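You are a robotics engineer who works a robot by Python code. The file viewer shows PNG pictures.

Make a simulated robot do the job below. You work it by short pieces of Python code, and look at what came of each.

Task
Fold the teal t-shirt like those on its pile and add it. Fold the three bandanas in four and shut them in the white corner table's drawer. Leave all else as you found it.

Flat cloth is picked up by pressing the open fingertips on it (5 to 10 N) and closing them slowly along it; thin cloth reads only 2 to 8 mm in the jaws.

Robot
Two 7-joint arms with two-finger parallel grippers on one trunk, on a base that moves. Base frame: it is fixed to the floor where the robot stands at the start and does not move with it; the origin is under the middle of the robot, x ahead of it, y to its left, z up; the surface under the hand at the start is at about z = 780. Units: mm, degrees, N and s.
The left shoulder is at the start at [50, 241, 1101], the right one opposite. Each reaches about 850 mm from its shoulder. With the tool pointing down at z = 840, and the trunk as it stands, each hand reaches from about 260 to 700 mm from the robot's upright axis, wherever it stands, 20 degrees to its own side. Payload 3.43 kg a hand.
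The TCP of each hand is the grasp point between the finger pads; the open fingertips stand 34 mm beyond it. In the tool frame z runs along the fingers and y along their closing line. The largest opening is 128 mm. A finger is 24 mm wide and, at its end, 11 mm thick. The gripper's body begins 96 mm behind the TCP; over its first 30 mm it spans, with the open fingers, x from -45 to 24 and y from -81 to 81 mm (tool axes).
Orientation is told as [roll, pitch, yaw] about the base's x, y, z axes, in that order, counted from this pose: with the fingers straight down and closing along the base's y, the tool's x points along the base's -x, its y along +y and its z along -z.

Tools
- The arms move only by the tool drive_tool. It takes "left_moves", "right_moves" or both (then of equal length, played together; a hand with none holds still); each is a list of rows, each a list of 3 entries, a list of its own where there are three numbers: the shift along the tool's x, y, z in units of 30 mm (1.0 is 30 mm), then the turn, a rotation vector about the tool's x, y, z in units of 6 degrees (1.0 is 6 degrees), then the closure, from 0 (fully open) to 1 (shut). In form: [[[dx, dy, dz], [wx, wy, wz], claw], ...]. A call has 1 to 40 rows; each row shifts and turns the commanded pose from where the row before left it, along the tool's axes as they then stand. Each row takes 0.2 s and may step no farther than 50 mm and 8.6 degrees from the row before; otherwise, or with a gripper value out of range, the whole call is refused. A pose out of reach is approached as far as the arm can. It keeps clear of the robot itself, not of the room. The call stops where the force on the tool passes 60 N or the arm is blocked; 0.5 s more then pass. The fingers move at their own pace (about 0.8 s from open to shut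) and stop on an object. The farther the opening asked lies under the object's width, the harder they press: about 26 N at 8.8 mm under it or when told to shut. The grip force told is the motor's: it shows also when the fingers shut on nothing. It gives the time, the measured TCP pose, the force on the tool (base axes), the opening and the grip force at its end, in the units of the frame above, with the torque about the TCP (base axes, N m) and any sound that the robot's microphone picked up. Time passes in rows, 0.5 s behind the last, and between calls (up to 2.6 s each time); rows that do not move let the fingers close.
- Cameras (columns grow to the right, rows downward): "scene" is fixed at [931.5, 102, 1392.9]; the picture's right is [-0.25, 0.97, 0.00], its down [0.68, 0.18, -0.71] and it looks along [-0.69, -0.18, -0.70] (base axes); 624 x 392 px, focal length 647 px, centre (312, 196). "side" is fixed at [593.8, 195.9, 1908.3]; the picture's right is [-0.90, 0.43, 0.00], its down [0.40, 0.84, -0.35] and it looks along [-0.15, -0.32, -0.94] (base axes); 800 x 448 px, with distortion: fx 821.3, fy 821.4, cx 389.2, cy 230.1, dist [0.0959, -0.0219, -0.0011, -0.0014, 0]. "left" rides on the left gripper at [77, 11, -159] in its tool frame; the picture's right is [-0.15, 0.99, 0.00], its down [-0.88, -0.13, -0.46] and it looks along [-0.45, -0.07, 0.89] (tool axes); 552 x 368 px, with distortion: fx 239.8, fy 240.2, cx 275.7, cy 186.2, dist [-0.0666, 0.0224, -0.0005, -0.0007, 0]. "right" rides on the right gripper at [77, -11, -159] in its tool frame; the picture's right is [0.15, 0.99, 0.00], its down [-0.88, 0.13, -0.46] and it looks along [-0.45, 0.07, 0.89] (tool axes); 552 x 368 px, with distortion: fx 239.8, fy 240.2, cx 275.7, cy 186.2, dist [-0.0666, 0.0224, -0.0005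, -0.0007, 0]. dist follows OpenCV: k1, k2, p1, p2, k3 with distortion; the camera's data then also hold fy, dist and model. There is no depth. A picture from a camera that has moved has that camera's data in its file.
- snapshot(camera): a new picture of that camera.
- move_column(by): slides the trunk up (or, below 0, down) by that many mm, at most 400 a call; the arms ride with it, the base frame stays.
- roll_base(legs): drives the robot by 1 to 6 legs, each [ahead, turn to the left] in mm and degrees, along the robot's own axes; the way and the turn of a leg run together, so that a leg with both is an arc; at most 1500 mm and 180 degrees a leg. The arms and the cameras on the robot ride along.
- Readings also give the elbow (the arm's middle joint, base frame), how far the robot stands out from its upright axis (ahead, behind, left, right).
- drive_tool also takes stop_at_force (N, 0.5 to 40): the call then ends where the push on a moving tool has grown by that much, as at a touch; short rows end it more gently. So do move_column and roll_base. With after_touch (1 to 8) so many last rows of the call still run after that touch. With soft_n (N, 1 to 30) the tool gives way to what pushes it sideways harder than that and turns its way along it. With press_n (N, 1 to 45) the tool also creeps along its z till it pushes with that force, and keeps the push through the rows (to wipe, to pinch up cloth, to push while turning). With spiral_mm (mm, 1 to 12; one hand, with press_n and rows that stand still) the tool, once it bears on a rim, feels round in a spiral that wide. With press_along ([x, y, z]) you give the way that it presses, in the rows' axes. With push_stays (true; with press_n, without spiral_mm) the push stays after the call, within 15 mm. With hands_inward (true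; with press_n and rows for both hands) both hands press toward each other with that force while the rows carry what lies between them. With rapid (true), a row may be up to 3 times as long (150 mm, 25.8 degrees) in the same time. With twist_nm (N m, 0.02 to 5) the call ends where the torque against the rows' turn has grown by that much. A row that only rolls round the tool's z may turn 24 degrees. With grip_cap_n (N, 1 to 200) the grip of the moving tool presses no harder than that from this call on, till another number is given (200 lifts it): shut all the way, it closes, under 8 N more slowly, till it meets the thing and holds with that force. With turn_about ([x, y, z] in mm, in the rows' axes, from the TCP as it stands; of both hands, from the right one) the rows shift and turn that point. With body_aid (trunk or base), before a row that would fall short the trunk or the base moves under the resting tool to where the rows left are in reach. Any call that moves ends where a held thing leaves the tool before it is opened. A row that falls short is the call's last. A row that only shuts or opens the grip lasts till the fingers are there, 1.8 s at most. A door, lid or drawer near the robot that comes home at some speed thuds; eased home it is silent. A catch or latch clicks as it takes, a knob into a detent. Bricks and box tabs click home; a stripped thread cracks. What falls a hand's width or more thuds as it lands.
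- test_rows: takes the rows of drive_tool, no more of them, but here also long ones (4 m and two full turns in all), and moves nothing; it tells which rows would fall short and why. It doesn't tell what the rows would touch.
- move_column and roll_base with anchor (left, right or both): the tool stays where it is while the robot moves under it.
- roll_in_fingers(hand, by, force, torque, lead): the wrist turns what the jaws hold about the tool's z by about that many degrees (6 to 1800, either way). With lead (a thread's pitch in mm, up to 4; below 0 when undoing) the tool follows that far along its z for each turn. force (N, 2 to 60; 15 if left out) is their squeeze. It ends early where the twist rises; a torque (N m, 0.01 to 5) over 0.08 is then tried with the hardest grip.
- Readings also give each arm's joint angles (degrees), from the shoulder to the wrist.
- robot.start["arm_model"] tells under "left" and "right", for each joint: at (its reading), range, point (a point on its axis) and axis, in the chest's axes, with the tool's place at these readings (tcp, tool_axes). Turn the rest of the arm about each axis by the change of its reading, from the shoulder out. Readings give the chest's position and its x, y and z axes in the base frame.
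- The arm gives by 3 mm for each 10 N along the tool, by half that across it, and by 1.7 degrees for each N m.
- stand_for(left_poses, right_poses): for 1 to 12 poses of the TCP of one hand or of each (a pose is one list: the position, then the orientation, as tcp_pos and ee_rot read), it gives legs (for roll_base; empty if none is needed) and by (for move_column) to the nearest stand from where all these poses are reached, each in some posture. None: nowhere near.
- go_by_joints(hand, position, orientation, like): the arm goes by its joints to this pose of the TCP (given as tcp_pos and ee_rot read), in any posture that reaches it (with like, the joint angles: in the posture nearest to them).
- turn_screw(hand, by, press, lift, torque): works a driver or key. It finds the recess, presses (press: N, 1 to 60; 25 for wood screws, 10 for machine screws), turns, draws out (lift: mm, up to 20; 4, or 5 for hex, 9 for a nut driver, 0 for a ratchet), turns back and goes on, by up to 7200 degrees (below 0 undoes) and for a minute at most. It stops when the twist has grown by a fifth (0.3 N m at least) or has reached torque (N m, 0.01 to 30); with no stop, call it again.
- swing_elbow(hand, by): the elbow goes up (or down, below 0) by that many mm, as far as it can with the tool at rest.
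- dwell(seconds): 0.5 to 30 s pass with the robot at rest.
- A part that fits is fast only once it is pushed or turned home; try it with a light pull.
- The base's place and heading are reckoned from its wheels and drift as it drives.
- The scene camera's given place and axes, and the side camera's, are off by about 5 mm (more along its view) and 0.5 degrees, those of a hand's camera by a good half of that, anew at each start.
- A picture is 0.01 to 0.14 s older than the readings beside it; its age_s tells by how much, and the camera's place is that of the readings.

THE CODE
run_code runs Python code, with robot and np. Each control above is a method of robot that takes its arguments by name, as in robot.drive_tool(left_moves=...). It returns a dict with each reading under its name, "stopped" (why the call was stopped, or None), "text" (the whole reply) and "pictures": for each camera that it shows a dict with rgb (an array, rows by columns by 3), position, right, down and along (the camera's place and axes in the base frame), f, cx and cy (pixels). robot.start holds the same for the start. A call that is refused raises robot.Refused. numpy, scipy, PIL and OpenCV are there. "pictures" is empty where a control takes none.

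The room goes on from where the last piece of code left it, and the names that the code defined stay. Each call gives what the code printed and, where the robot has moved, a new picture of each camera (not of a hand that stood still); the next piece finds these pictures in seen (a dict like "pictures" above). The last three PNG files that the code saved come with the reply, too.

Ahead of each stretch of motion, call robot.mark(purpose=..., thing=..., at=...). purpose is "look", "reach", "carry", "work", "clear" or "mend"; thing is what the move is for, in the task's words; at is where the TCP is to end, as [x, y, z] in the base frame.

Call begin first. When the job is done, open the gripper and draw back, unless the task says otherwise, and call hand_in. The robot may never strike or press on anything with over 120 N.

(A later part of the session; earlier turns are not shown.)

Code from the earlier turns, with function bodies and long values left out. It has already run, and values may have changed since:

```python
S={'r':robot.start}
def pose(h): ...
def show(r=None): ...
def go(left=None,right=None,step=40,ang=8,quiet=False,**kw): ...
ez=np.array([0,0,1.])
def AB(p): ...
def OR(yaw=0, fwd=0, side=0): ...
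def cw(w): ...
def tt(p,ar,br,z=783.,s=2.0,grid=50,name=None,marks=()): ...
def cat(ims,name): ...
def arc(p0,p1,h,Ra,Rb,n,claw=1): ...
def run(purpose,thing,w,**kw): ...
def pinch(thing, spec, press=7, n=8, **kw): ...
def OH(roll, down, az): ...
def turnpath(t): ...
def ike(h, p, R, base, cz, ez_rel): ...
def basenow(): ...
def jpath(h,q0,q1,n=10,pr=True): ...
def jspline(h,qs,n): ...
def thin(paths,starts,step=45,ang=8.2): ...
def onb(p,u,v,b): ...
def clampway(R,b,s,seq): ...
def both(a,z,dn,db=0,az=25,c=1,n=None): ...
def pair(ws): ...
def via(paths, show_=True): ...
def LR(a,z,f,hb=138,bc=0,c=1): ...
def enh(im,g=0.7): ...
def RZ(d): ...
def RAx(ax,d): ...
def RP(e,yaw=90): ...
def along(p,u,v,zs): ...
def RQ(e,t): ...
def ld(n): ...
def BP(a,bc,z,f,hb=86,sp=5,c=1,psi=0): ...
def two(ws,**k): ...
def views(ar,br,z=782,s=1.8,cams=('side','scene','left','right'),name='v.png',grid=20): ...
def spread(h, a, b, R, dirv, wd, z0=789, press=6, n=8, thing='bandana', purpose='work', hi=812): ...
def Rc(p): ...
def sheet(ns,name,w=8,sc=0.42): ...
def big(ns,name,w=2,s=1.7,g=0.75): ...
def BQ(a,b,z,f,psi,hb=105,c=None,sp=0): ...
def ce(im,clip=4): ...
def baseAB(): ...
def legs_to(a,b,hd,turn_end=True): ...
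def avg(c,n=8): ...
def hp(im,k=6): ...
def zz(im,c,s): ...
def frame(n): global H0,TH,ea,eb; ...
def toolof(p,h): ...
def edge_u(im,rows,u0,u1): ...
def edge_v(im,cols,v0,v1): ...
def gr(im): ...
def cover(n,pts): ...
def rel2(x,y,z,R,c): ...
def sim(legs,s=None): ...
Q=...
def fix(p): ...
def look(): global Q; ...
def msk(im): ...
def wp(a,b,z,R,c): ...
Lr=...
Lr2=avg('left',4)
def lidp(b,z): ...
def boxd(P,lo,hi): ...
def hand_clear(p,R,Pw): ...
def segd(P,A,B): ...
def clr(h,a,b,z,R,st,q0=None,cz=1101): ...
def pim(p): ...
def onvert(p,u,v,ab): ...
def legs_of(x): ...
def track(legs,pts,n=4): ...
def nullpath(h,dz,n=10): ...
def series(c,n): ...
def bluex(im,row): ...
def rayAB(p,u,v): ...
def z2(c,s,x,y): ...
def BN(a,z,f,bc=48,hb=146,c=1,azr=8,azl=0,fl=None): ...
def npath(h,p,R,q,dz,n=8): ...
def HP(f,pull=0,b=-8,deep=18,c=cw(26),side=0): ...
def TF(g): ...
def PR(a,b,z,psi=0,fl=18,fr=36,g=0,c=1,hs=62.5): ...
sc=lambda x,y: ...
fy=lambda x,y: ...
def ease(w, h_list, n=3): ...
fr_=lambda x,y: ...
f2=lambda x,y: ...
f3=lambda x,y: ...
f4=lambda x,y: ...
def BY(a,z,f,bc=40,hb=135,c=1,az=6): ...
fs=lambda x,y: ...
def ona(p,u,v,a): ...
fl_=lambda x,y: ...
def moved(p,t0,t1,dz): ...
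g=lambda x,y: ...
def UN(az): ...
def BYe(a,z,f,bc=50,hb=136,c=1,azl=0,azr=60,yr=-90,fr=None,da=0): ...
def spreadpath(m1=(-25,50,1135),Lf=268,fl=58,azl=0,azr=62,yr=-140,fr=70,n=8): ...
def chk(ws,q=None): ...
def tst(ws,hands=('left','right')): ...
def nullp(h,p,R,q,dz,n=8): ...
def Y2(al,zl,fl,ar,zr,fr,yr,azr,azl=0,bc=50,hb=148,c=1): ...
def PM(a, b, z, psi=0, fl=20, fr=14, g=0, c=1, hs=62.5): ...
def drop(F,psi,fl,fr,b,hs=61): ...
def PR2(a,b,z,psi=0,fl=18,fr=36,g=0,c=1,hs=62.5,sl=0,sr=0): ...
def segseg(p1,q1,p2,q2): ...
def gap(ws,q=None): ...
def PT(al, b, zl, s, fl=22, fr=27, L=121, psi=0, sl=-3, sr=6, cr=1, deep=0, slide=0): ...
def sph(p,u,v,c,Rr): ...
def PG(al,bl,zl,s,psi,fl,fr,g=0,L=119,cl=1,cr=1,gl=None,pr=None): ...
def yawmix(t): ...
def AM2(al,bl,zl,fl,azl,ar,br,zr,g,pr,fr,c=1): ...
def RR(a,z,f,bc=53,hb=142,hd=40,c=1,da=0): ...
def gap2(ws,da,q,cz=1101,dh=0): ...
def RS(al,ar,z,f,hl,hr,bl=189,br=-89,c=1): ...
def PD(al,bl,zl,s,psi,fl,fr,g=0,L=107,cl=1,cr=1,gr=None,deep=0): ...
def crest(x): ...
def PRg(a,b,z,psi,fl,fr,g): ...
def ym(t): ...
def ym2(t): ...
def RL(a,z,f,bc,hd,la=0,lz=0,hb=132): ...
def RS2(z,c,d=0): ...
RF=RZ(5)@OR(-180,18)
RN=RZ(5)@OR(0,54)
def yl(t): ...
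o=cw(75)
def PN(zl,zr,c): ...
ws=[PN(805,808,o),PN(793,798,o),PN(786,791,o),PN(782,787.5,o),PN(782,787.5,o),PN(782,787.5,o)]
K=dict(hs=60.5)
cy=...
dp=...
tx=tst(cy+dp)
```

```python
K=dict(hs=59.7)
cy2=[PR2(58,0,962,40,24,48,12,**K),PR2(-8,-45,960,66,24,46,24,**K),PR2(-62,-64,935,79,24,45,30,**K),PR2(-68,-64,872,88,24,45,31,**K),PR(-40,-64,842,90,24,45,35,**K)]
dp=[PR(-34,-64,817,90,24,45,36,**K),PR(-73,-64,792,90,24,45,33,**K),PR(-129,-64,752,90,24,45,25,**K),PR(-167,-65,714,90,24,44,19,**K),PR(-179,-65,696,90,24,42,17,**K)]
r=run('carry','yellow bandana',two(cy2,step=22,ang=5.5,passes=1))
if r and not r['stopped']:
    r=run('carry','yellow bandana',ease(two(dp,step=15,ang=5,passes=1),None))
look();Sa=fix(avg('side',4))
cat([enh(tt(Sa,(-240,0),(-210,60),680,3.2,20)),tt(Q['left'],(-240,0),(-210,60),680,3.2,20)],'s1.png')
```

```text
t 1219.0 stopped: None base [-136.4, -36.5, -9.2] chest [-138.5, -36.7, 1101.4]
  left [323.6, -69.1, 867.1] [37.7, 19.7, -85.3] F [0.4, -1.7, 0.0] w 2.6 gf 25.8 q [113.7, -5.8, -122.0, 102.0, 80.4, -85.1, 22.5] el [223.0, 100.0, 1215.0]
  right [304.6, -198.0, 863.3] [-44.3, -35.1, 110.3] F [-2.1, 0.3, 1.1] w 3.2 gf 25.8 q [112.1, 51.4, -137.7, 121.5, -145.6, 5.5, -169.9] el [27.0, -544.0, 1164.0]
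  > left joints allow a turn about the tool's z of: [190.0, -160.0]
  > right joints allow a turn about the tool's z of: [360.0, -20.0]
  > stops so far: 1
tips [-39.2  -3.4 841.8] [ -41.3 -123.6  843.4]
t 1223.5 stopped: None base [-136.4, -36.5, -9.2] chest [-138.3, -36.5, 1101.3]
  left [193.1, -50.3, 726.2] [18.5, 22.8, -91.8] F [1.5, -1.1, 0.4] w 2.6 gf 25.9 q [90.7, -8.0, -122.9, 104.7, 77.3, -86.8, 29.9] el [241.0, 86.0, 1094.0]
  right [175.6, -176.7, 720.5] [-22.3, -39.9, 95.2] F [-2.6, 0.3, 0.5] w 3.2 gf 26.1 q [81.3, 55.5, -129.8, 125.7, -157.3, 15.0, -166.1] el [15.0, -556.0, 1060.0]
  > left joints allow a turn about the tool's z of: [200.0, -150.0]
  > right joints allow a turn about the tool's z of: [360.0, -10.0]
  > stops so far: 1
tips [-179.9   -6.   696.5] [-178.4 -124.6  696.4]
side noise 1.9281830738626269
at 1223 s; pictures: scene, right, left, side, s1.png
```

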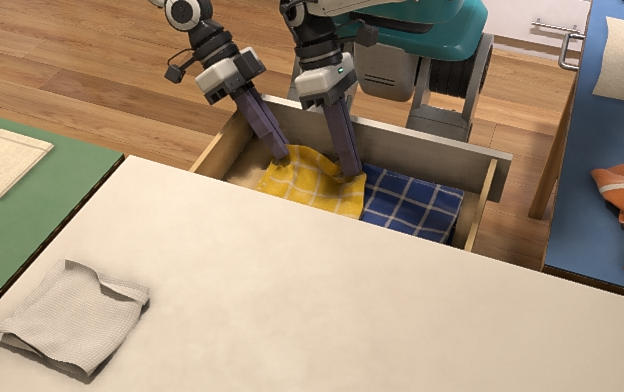

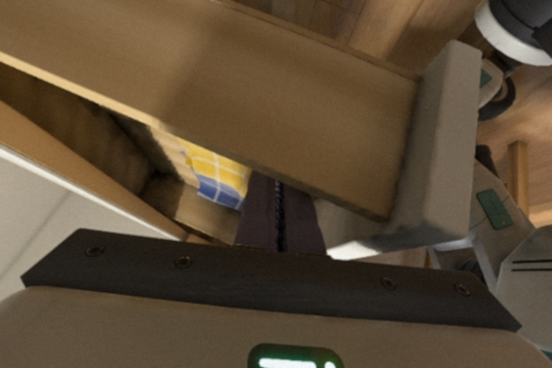

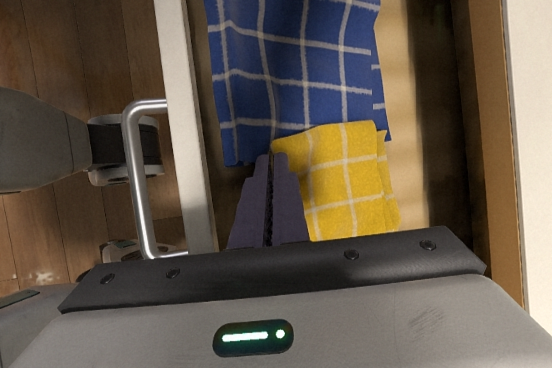

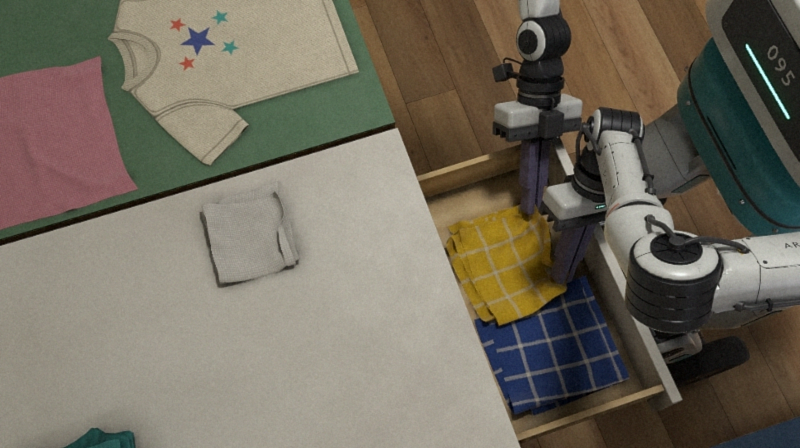

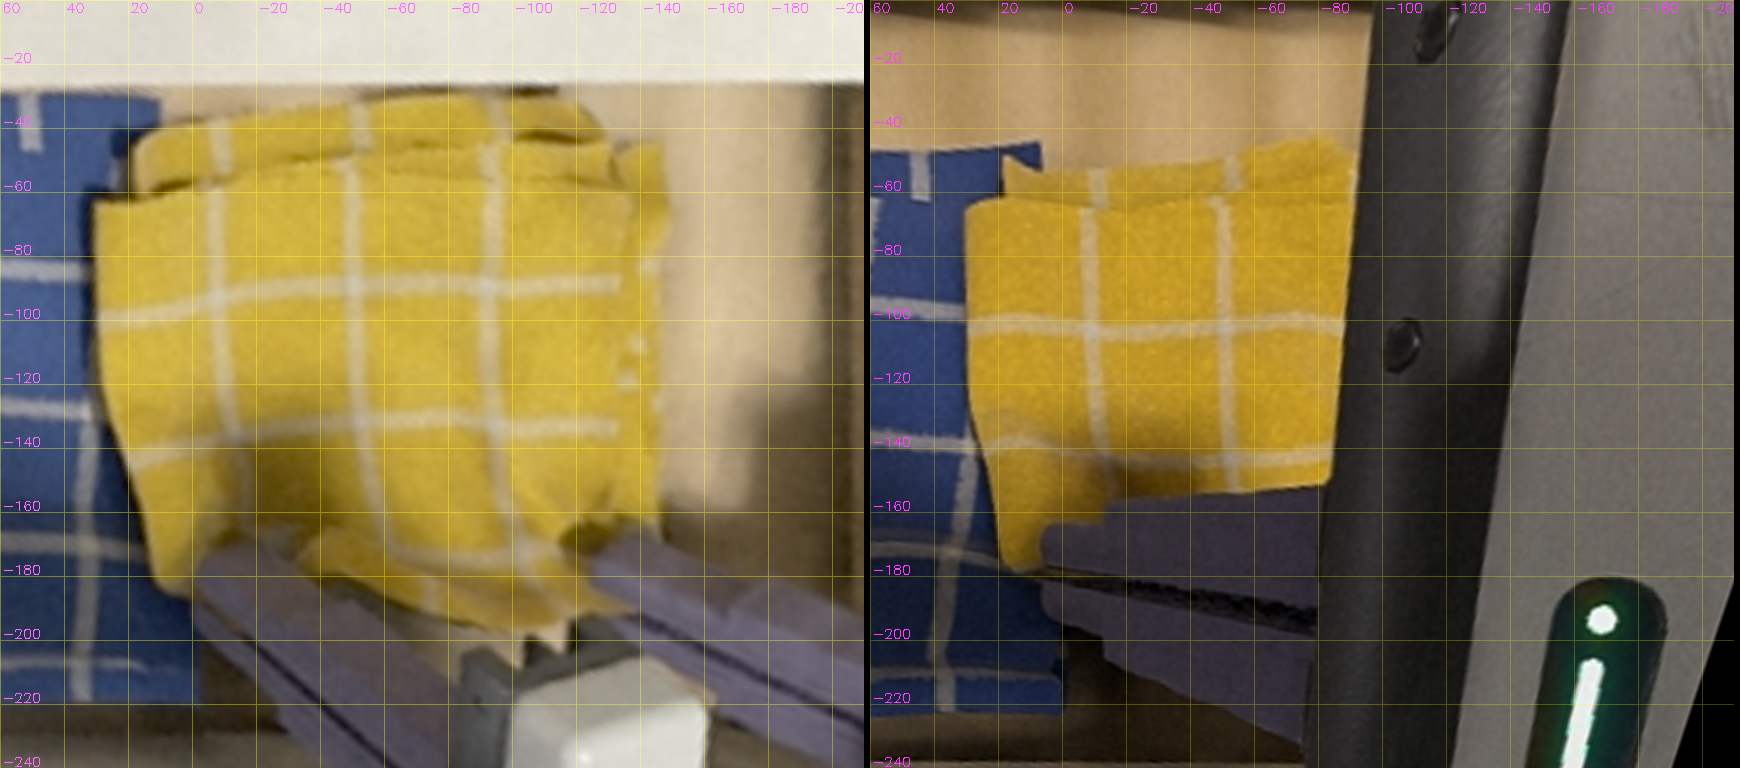

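```python
import inspect
show()
look()
cat([zz(Q['side']['rgb'],(0,0,800,448),1.5)],'s2.png')
cat([zz(Q['left']['rgb'],(0,0,552,368),1.5),zz(Q['right']['rgb'],(0,0,552,368),1.5)],'s3.png')
cat([zz(Q['scene']['rgb'],(0,0,624,392),2)],'s4.png')
```

```text
t 1223.5 stopped: None base [-136.4, -36.5, -9.2] chest [-138.3, -36.5, 1101.3]
  left [193.1, -50.3, 726.2] [18.5, 22.8, -91.8] F [1.5, -1.1, 0.4] w 2.6 gf 25.9 q [90.7, -8.0, -122.9, 104.7, 77.3, -86.8, 29.9] el [241.0, 86.0, 1094.0]
  right [175.6, -176.7, 720.5] [-22.3, -39.9, 95.2] F [-2.6, 0.3, 0.5] w 3.2 gf 26.1 q [81.3, 55.5, -129.8, 125.7, -157.3, 15.0, -166.1] el [15.0, -556.0, 1060.0]
  > left joints allow a turn about the tool's z of: [200.0, -150.0]
  > right joints allow a turn about the tool's z of: [360.0, -10.0]
  > stops so far: 1
at 1223 s; pictures: s2.png, s3.png, s4.png
```

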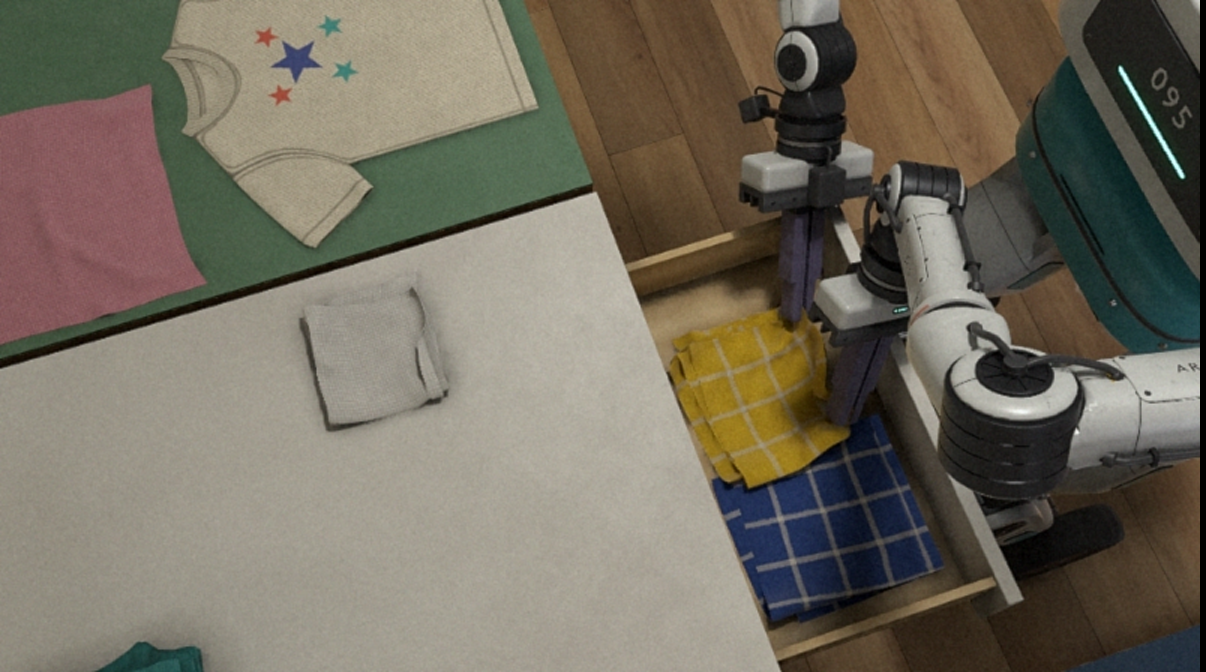

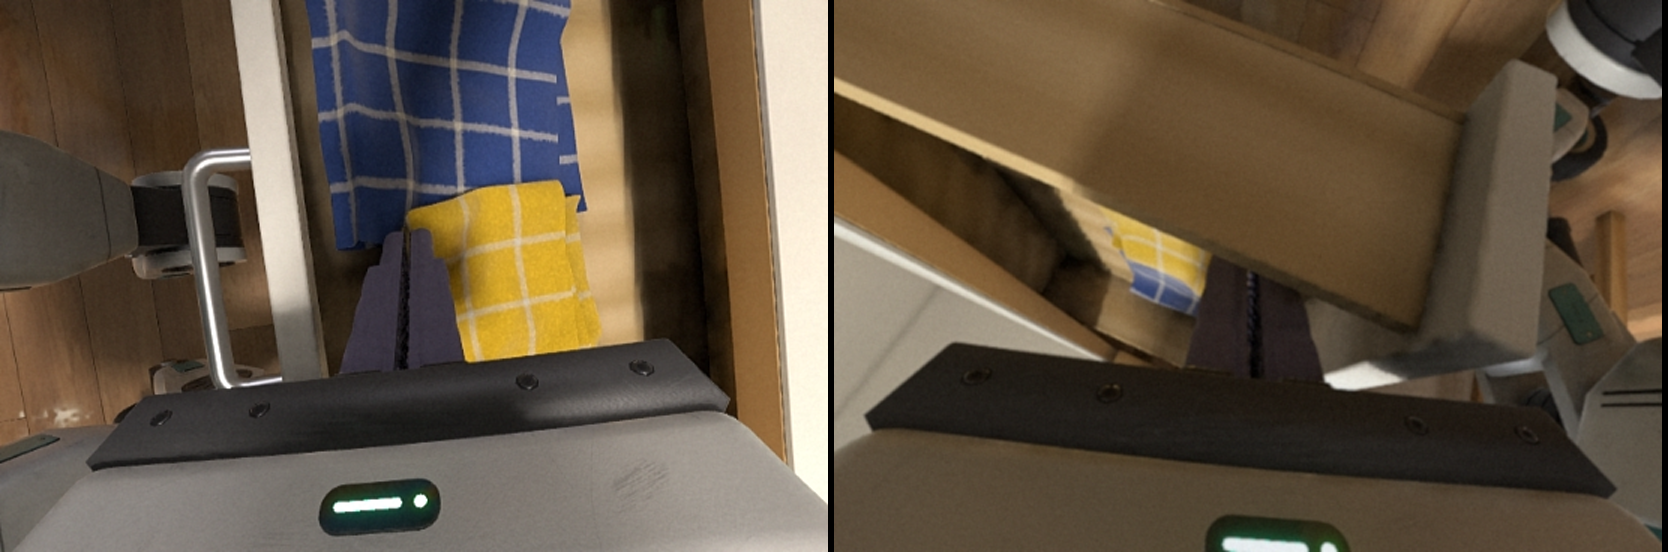

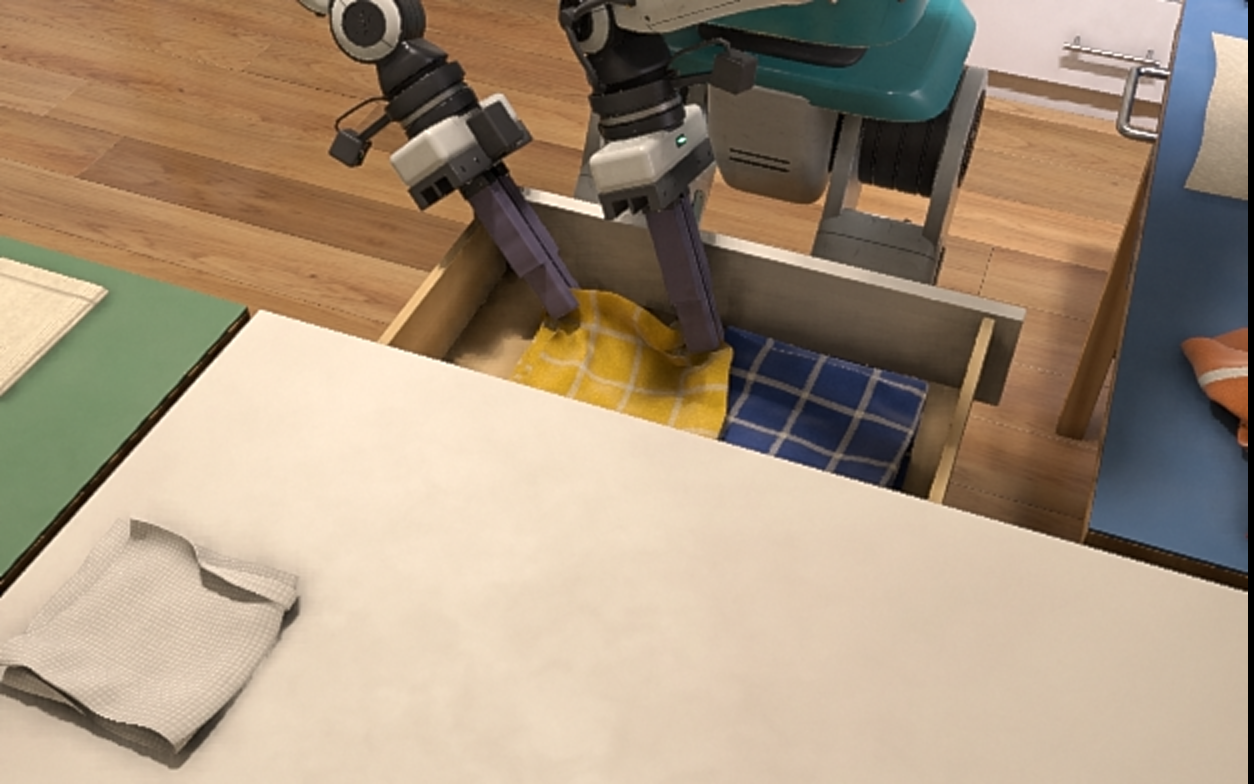

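```python
co=cw(18)
ws=[PR(-179,-65,692,90,24,42,17,hs=59.7),PR(-179,-65,692,90,24,42,17,c=co,hs=59.7)]
wl=[x[0] for x in ws];wr=[x[1] for x in ws]
wl[1]=wl[1]+(3,);wr[1]=wr[1]+(3,)
for a_,z_,g_,n_ in[(-184,704,15,2),(-194,720,13,2),(-204,742,12,1),(-210,780,10,1),(-212,825,8,1)]:
    x=PR(a_,-65,z_,90,24,42,g_,c=co,hs=62);wl.append(x[0]+(n_,));wr.append(x[1]+(n_,))
r=run('clear','yellow bandana',{'left':wl,'right':wr})
look()
cat([zz(Q['side']['rgb'],(400,100,720,448),3)],'s1.png')
```

```text
NOT RUN right hand would fall short: row 11 (row 11: joint 3, 7 at its end (1 is at the shoulder); short by 46.0 mm and 2.0 degrees; another posture of the arm reaches the last pose; with body_aid the robot looks for a place from which the rows are in reach)
at 1223 s; pictures: scene, side, s1.png
```

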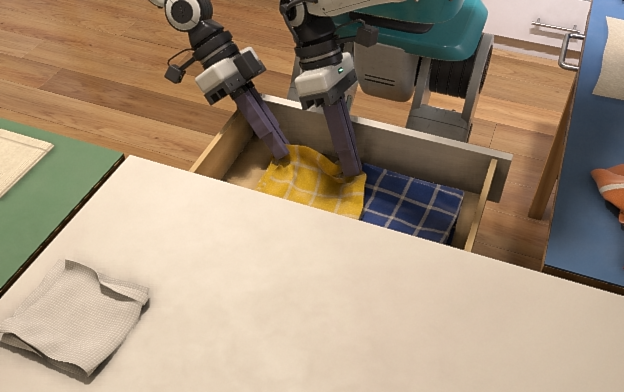

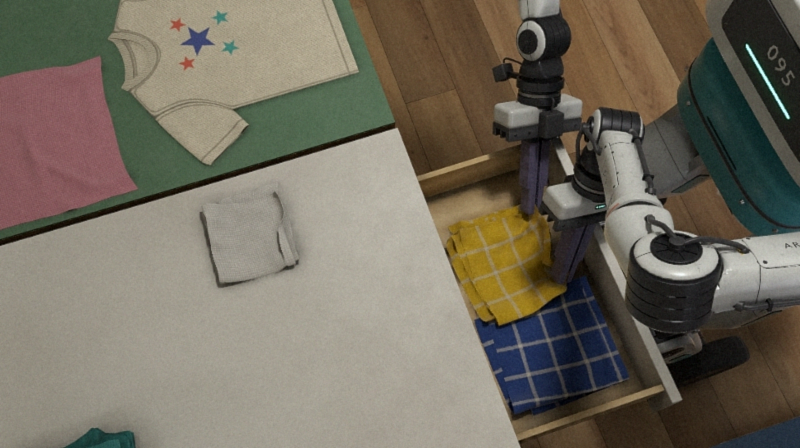

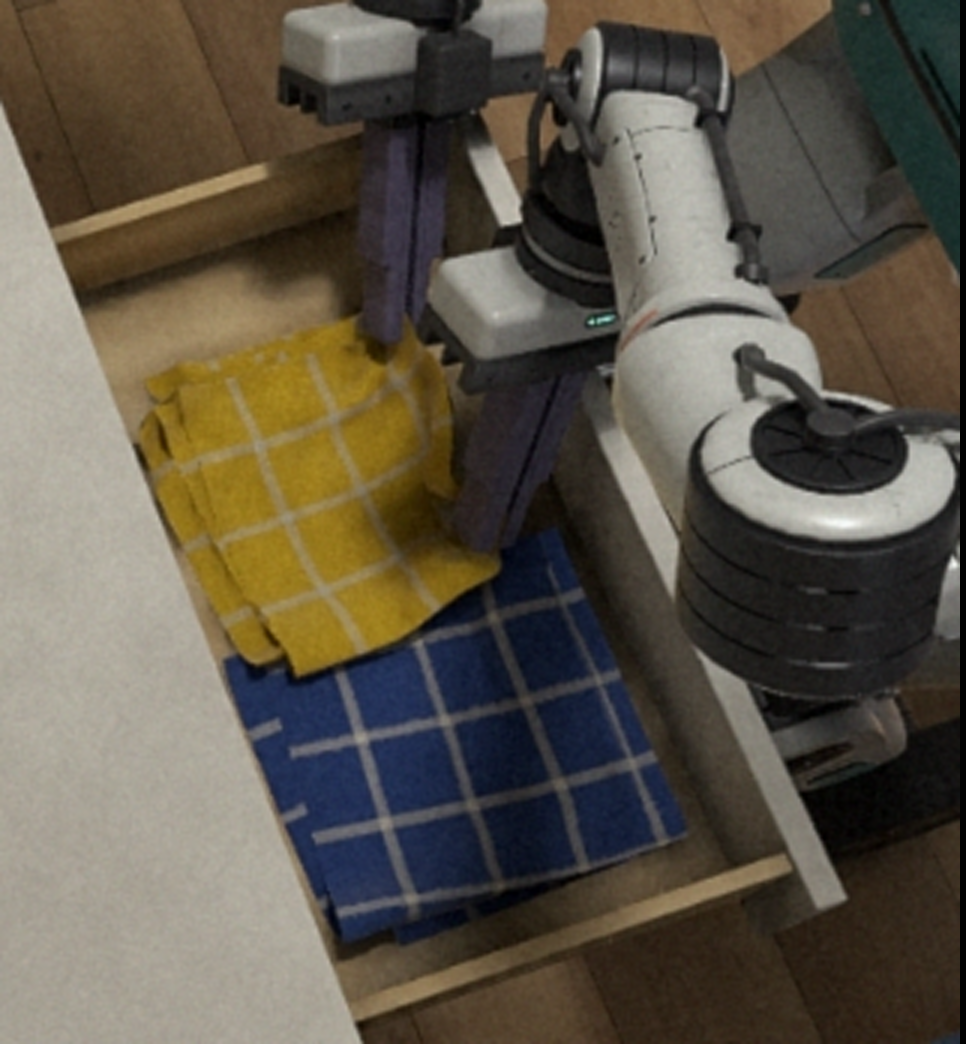

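```python
wl=wl[:2];wr=wr[:2]
for a_,z_,g_,n_ in[(-184,704,15,2),(-194,720,13,2),(-204,742,12,1),(-210,780,10,1),(-212,825,8,1)]:
    wl.append(PR(a_,-65,z_,90,24,42,g_,c=co,hs=62)[0]+(n_,))
for a_,b_,z_,g_,ps_,f_ in[(-183,-127,704,17,90,42),(-191,-131,720,16,90,42),(-198,-135,742,16,87,42),(-200,-142,780,15,79,41),(-200,-150,825,14,68,40)]:
    wr.append(wp(a_,b_,z_,TF(g_)@RZ(ps_)@OR(0,f_),co))
r=run('clear','yellow bandana',{'left':wl,'right':wr})
look()
cat([zz(Q['side']['rgb'],(400,100,720,448),3)],'s2.png')
```

```text
NOT RUN right hand would fall short: row 11, 12 (row 11: joint 4 at its end (1 is at the shoulder); short by 23.0 mm and 6.0 degrees; the last pose is in reach with the trunk moved by 100.0 mm; with body_aid the robot looks for a place from which the rows are in reach)
at 1223 s; pictures: scene, side, s2.png
```

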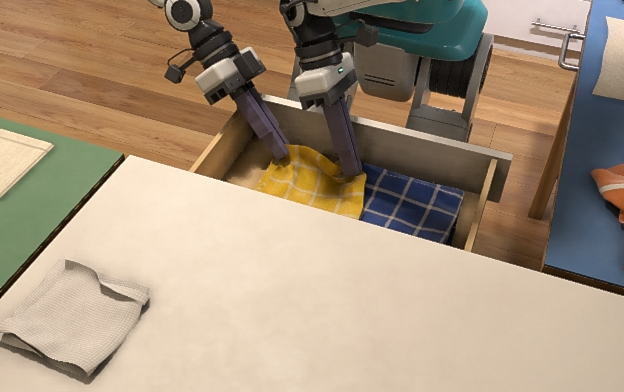

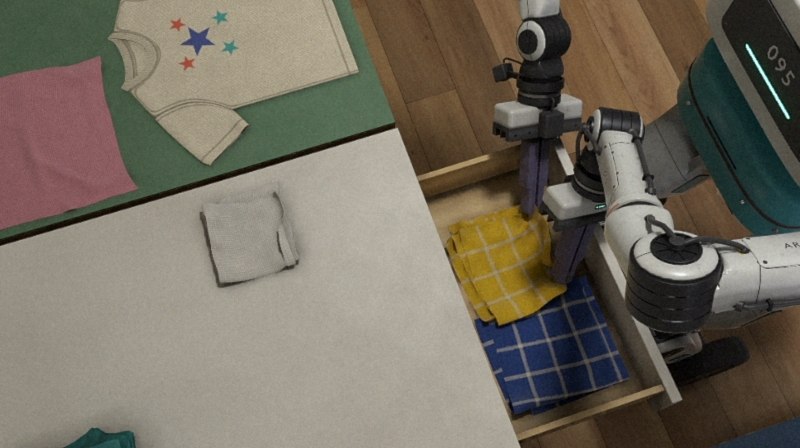

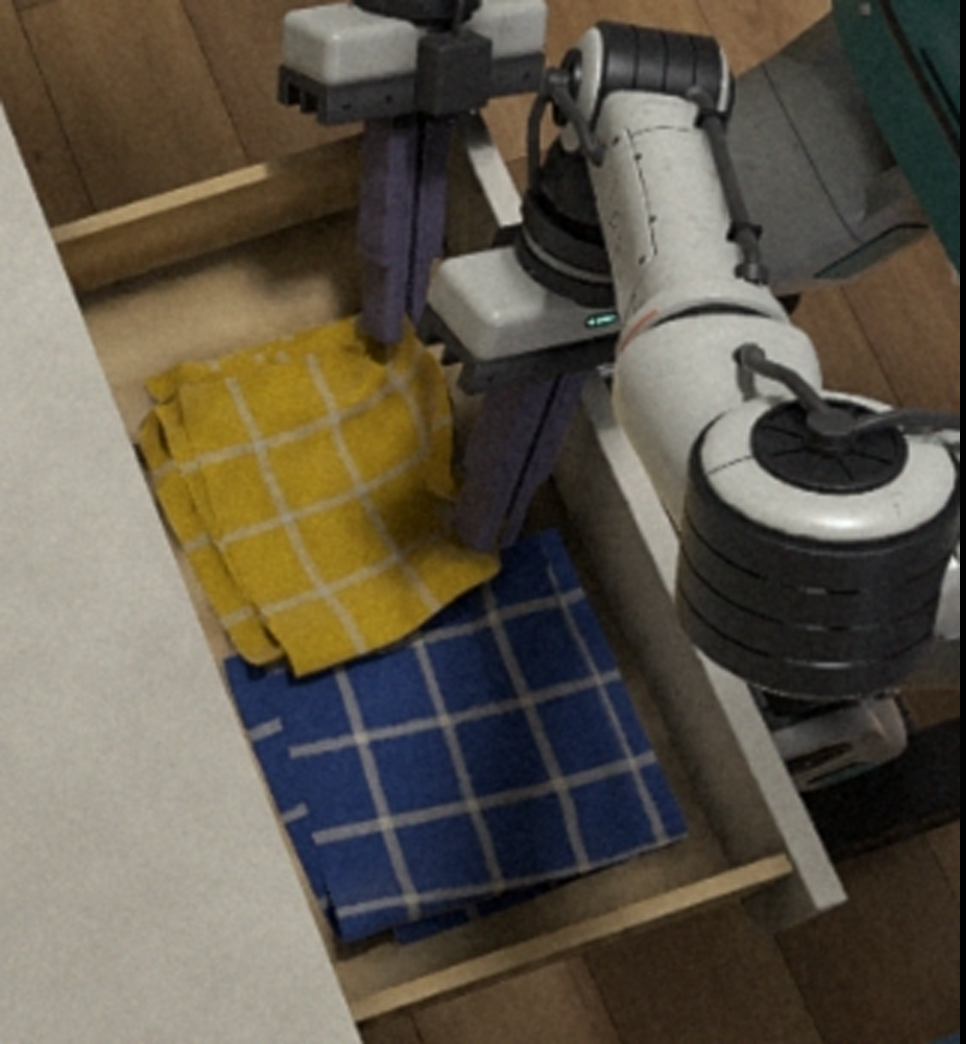

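```python
wl=wl[:2];wr=wr[:2]
for a_,z_,g_,n_ in[(-184,704,15,2),(-194,720,13,2),(-201,742,12,1),(-194,780,11,1),(-176,822,10,1)]:
    wl.append(PR(a_,-65,z_,90,24,42,g_,c=co,hs=62)[0]+(n_,))
for a_,b_,z_,g_,ps_,f_ in[(-183,-127,704,17,90,42),(-191,-131,720,16,90,42),(-195,-135,742,16,87,41),(-180,-140,780,15,80,38),(-150,-146,822,14,72,35)]:
    wr.append(wp(a_,b_,z_,TF(g_)@RZ(ps_)@OR(0,f_),co))
gap(list(zip(wl,wr)))
r=run('clear','yellow bandana',{'left':wl,'right':wr})
if r:
    look()
    cat([zz(Q['side']['rgb'],(400,100,720,448),3)],'s3.png')
```

```text
[-179.   -5.  692.] forearm gap 196 wrist gap 196
[-179.   -5.  692.] forearm gap 196 wrist gap 196
[-184.   -3.  704.] forearm gap 200 wrist gap 200
[-194.   -3.  720.] forearm gap 204 wrist gap 204
[-201.   -3.  742.] forearm gap 205 wrist gap 205
[-194.   -3.  780.] forearm gap 197 wrist gap 197
[-176.   -3.  822.] forearm gap 187 wrist gap 187
t 1226.5 stopped: None base [-136.4, -36.5, -9.2] chest [-138.3, -36.7, 1101.2]
  left [201.0, -48.0, 852.2] [11.2, 23.6, -94.6] F [-0.2, -1.0, -0.3] w 17.6 gf 0.1 q [103.1, 0.5, -107.3, 109.0, 94.6, -95.5, 17.8] el [247.0, 129.0, 1166.0]
  right [194.6, -197.3, 846.8] [-17.2, -38.1, 73.4] F [-2.0, 1.0, -1.2] w 18.2 gf 0.0 q [105.1, 62.5, -127.3, 143.2, -134.4, 35.4, -156.9] el [-17.0, -571.0, 1130.0]
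  > left joints allow a turn about the tool's z of: [190.0, -160.0]
  > right joints allow a turn about the tool's z of: [350.0, -30.0]
  > stops so far: 1
tips [-176.1   -2.4  821.6] [-151.2 -146.   821.2]
at 1226 s; pictures: scene, right, left, side, s3.png
```

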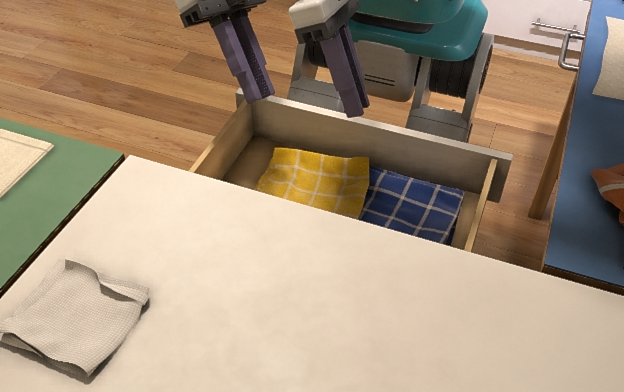

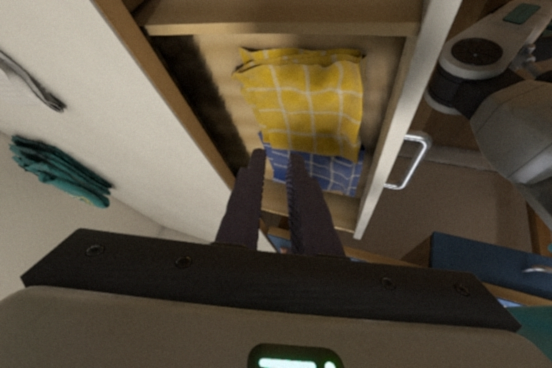

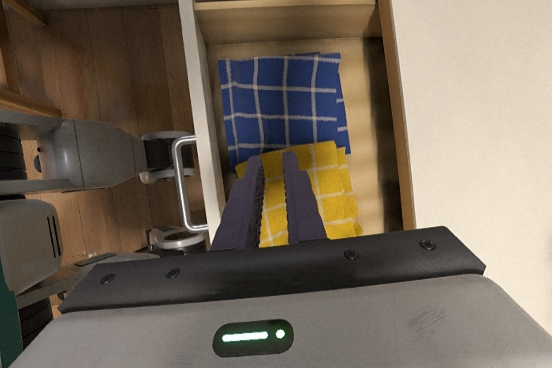

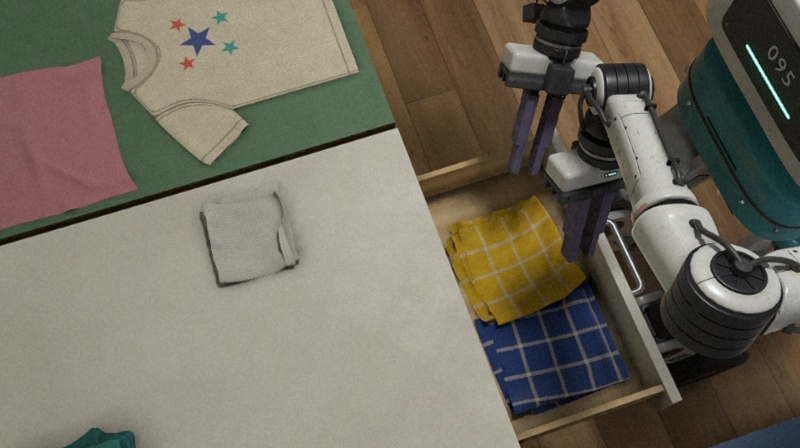

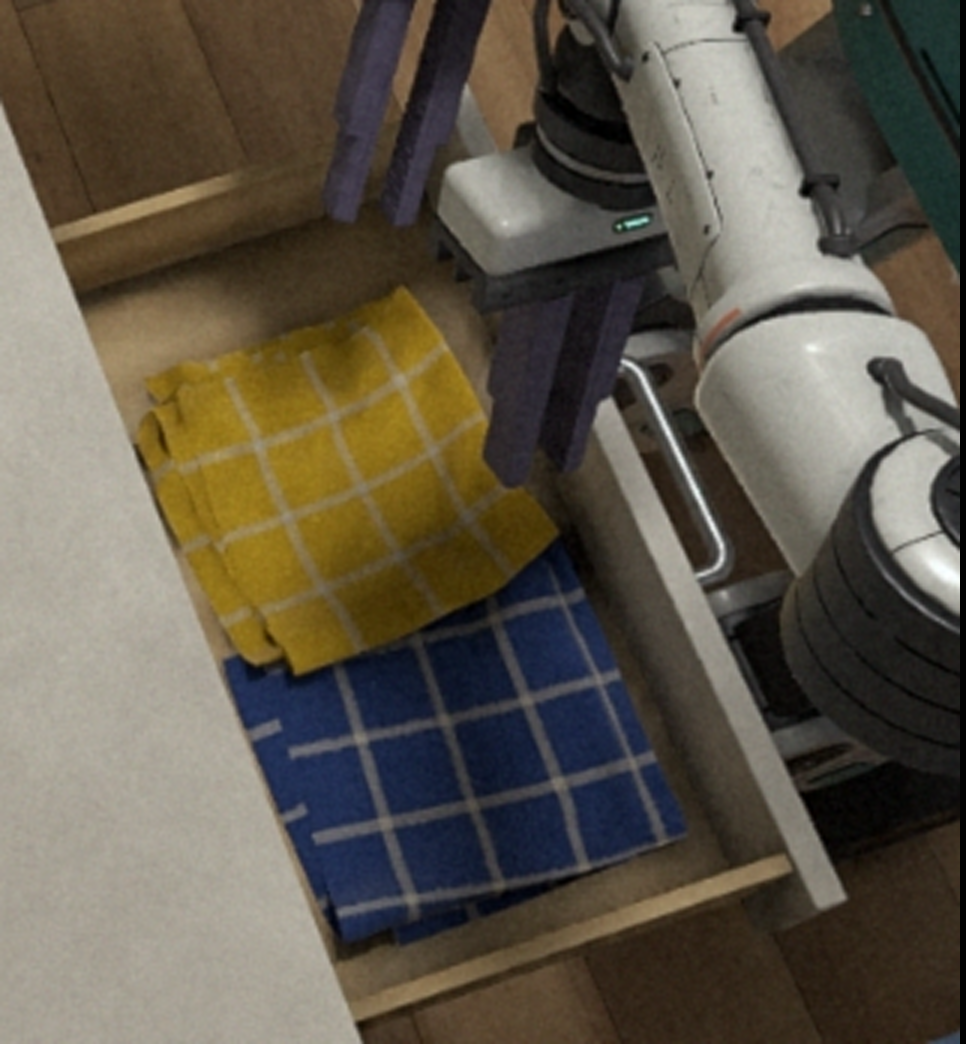

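```python
for n_,p in(('Lr',Lr),('Lr2',Lr2)): print(n_,AB(p['position']).round(),p['rgb'].shape)
cat([zz(Lr['rgb'],(0,0,552,368),1.6),zz(Lr2['rgb'],(0,0,552,368),1.6)],'s1.png')
cat([enh(tt(p,(-720,-380),(300,660),790,2.4,grid=50)) for p in(Lr,Lr2)],'s2.png')
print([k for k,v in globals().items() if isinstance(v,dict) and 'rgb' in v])
```

```text
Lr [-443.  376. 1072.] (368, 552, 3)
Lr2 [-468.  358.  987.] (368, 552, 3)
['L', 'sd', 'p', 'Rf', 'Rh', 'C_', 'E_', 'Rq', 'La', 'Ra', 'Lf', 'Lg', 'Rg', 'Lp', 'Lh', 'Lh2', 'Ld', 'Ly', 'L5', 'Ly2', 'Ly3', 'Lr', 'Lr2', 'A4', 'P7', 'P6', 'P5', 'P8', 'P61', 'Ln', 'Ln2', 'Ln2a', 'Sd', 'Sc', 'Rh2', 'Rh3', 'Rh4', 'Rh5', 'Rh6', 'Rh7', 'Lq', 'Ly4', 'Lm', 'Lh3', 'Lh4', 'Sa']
at 1226 s; pictures: s1.png, s2.png
```

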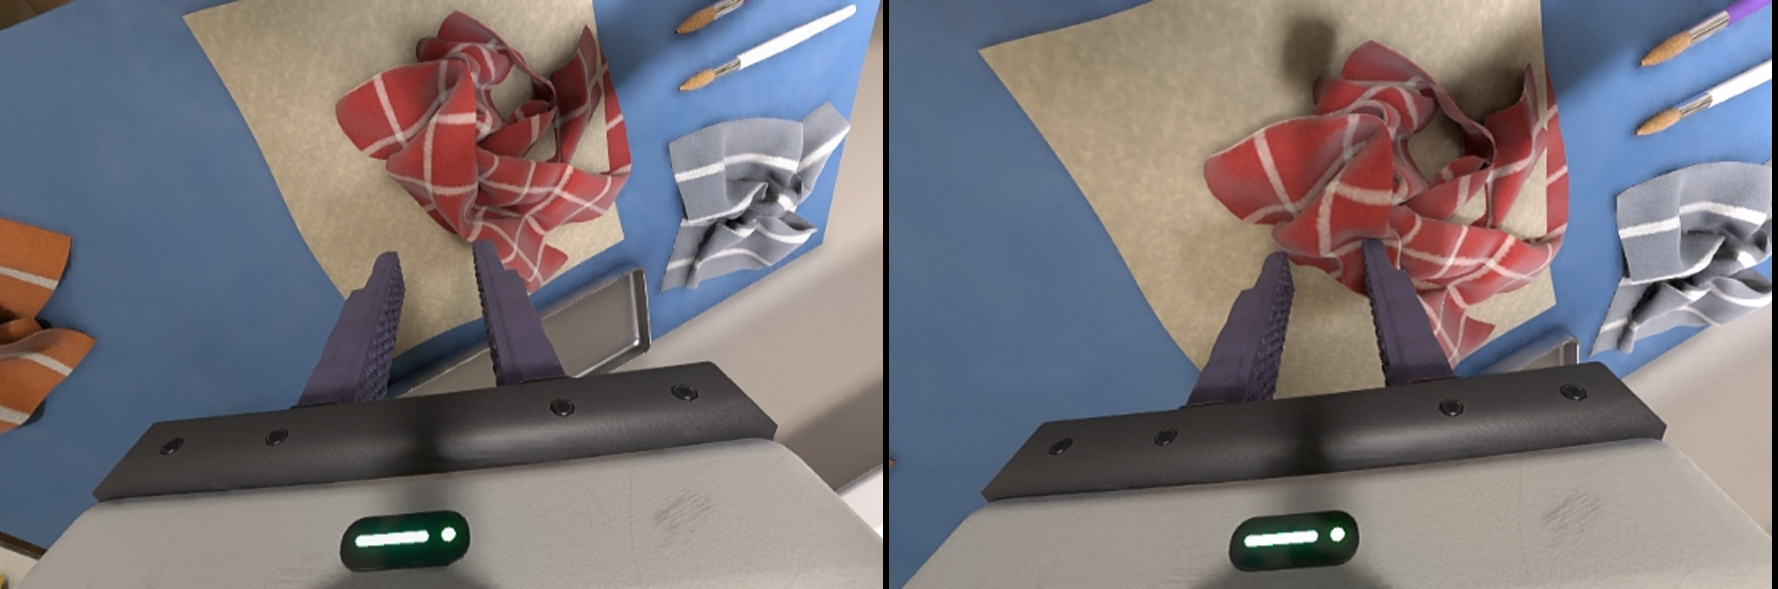

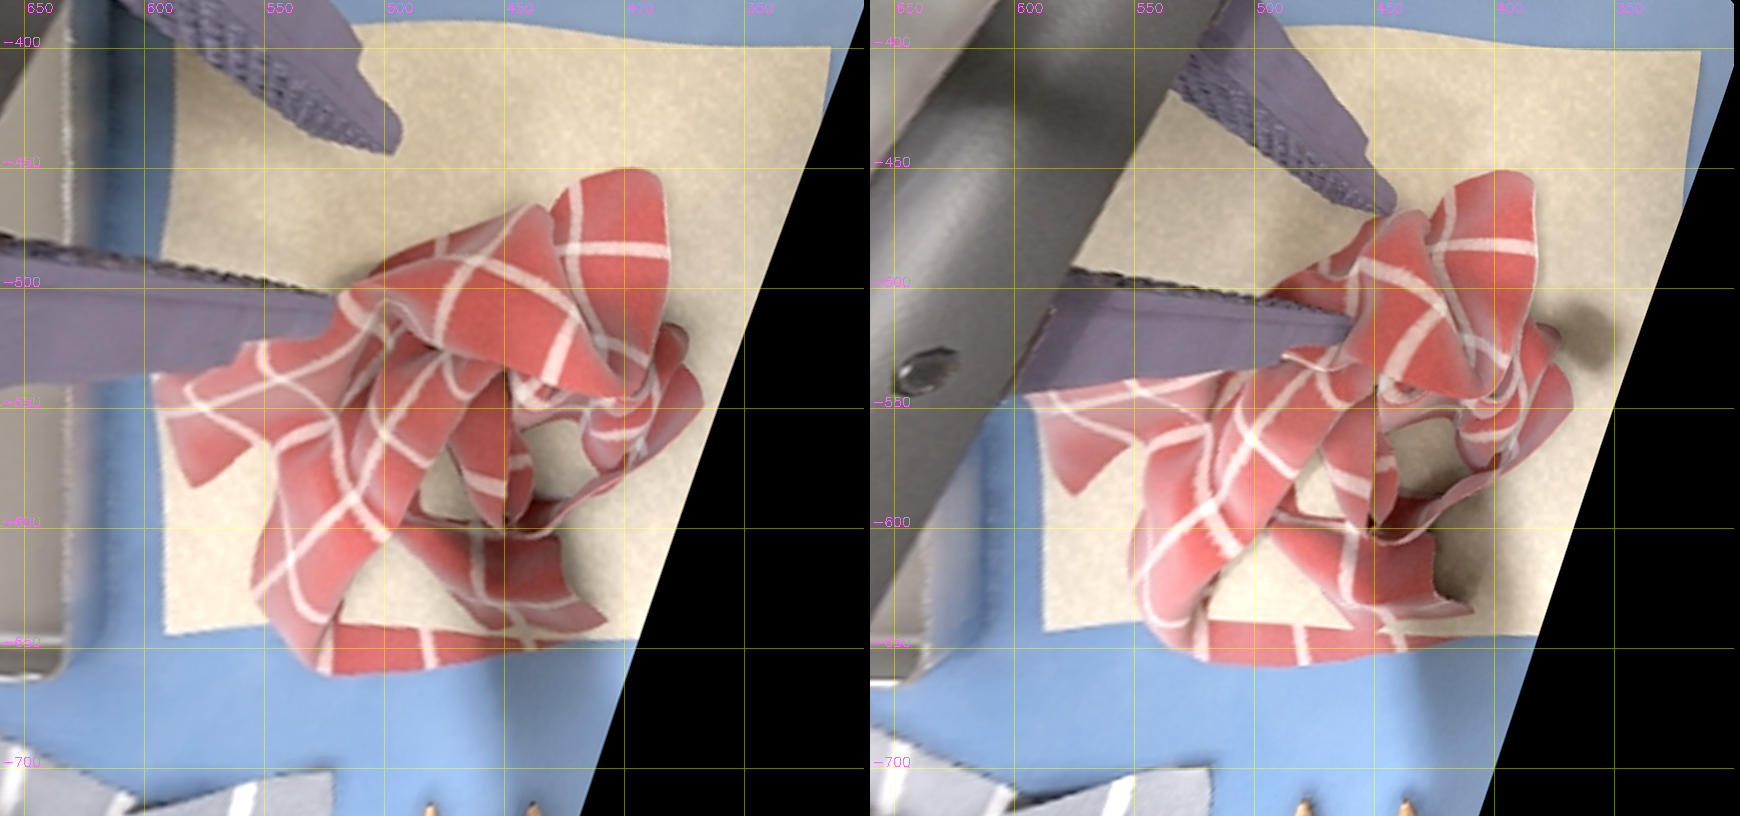

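```python
c1=(200,0,410,195);c2=(185,15,440,240)
cat([enh(zz(Lr['rgb'],c1,5.5))],'s3.png')
cat([enh(zz(Lr2['rgb'],c2,5))],'s4.png')
print(S['r']['text'])
```

```text
time: 1226.5
left_tcp_pos: [201.0, -48.0, 852.2]
left_ee_rot: [11.2, 23.6, -94.6]
left_ft_force: [-0.2, -1.0, -0.3]
left_wrist_torque: [0.36, 0.12, 0.02]
left_grip_width: 17.6
left_grasp_force: 0.1
left_joint angles: [103.1, 0.5, -107.3, 109.0, 94.6, -95.5, 17.8]
left_elbow: [247.0, 129.0, 1166.0]
right_tcp_pos: [194.6, -197.3, 846.8]
right_ee_rot: [-17.2, -38.1, 73.4]
right_ft_force: [-2.0, 1.0, -1.2]
right_wrist_torque: [-0.39, -0.37, -0.53]
right_grip_width: 18.2
right_grasp_force: 0.0
right_joint angles: [105.1, 62.5, -127.3, 143.2, -134.4, 35.4, -156.9]
right_elbow: [-17.0, -571.0, 1130.0]
left joints allow a turn about the tool's z of: [190.0, -160.0]
right joints allow a turn about the tool's z of: [350.0, -30.0]
trunk travel left (down, up): [-272.0, 129.0]
robot x, y, heading: [-136.4, -36.5, -9.2]
stands out: [420.0, 280.0, 300.0, 570.0]
chest position: [-138.3, -36.7, 1101.2]
chest axes: [[0.9871, -0.1602, 0.0], [0.1602, 0.9871, 0.0002], [0.0, -0.0002, 1.0]]
stops so far: 1
at 1226 s; pictures: s3.png, s4.png
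```

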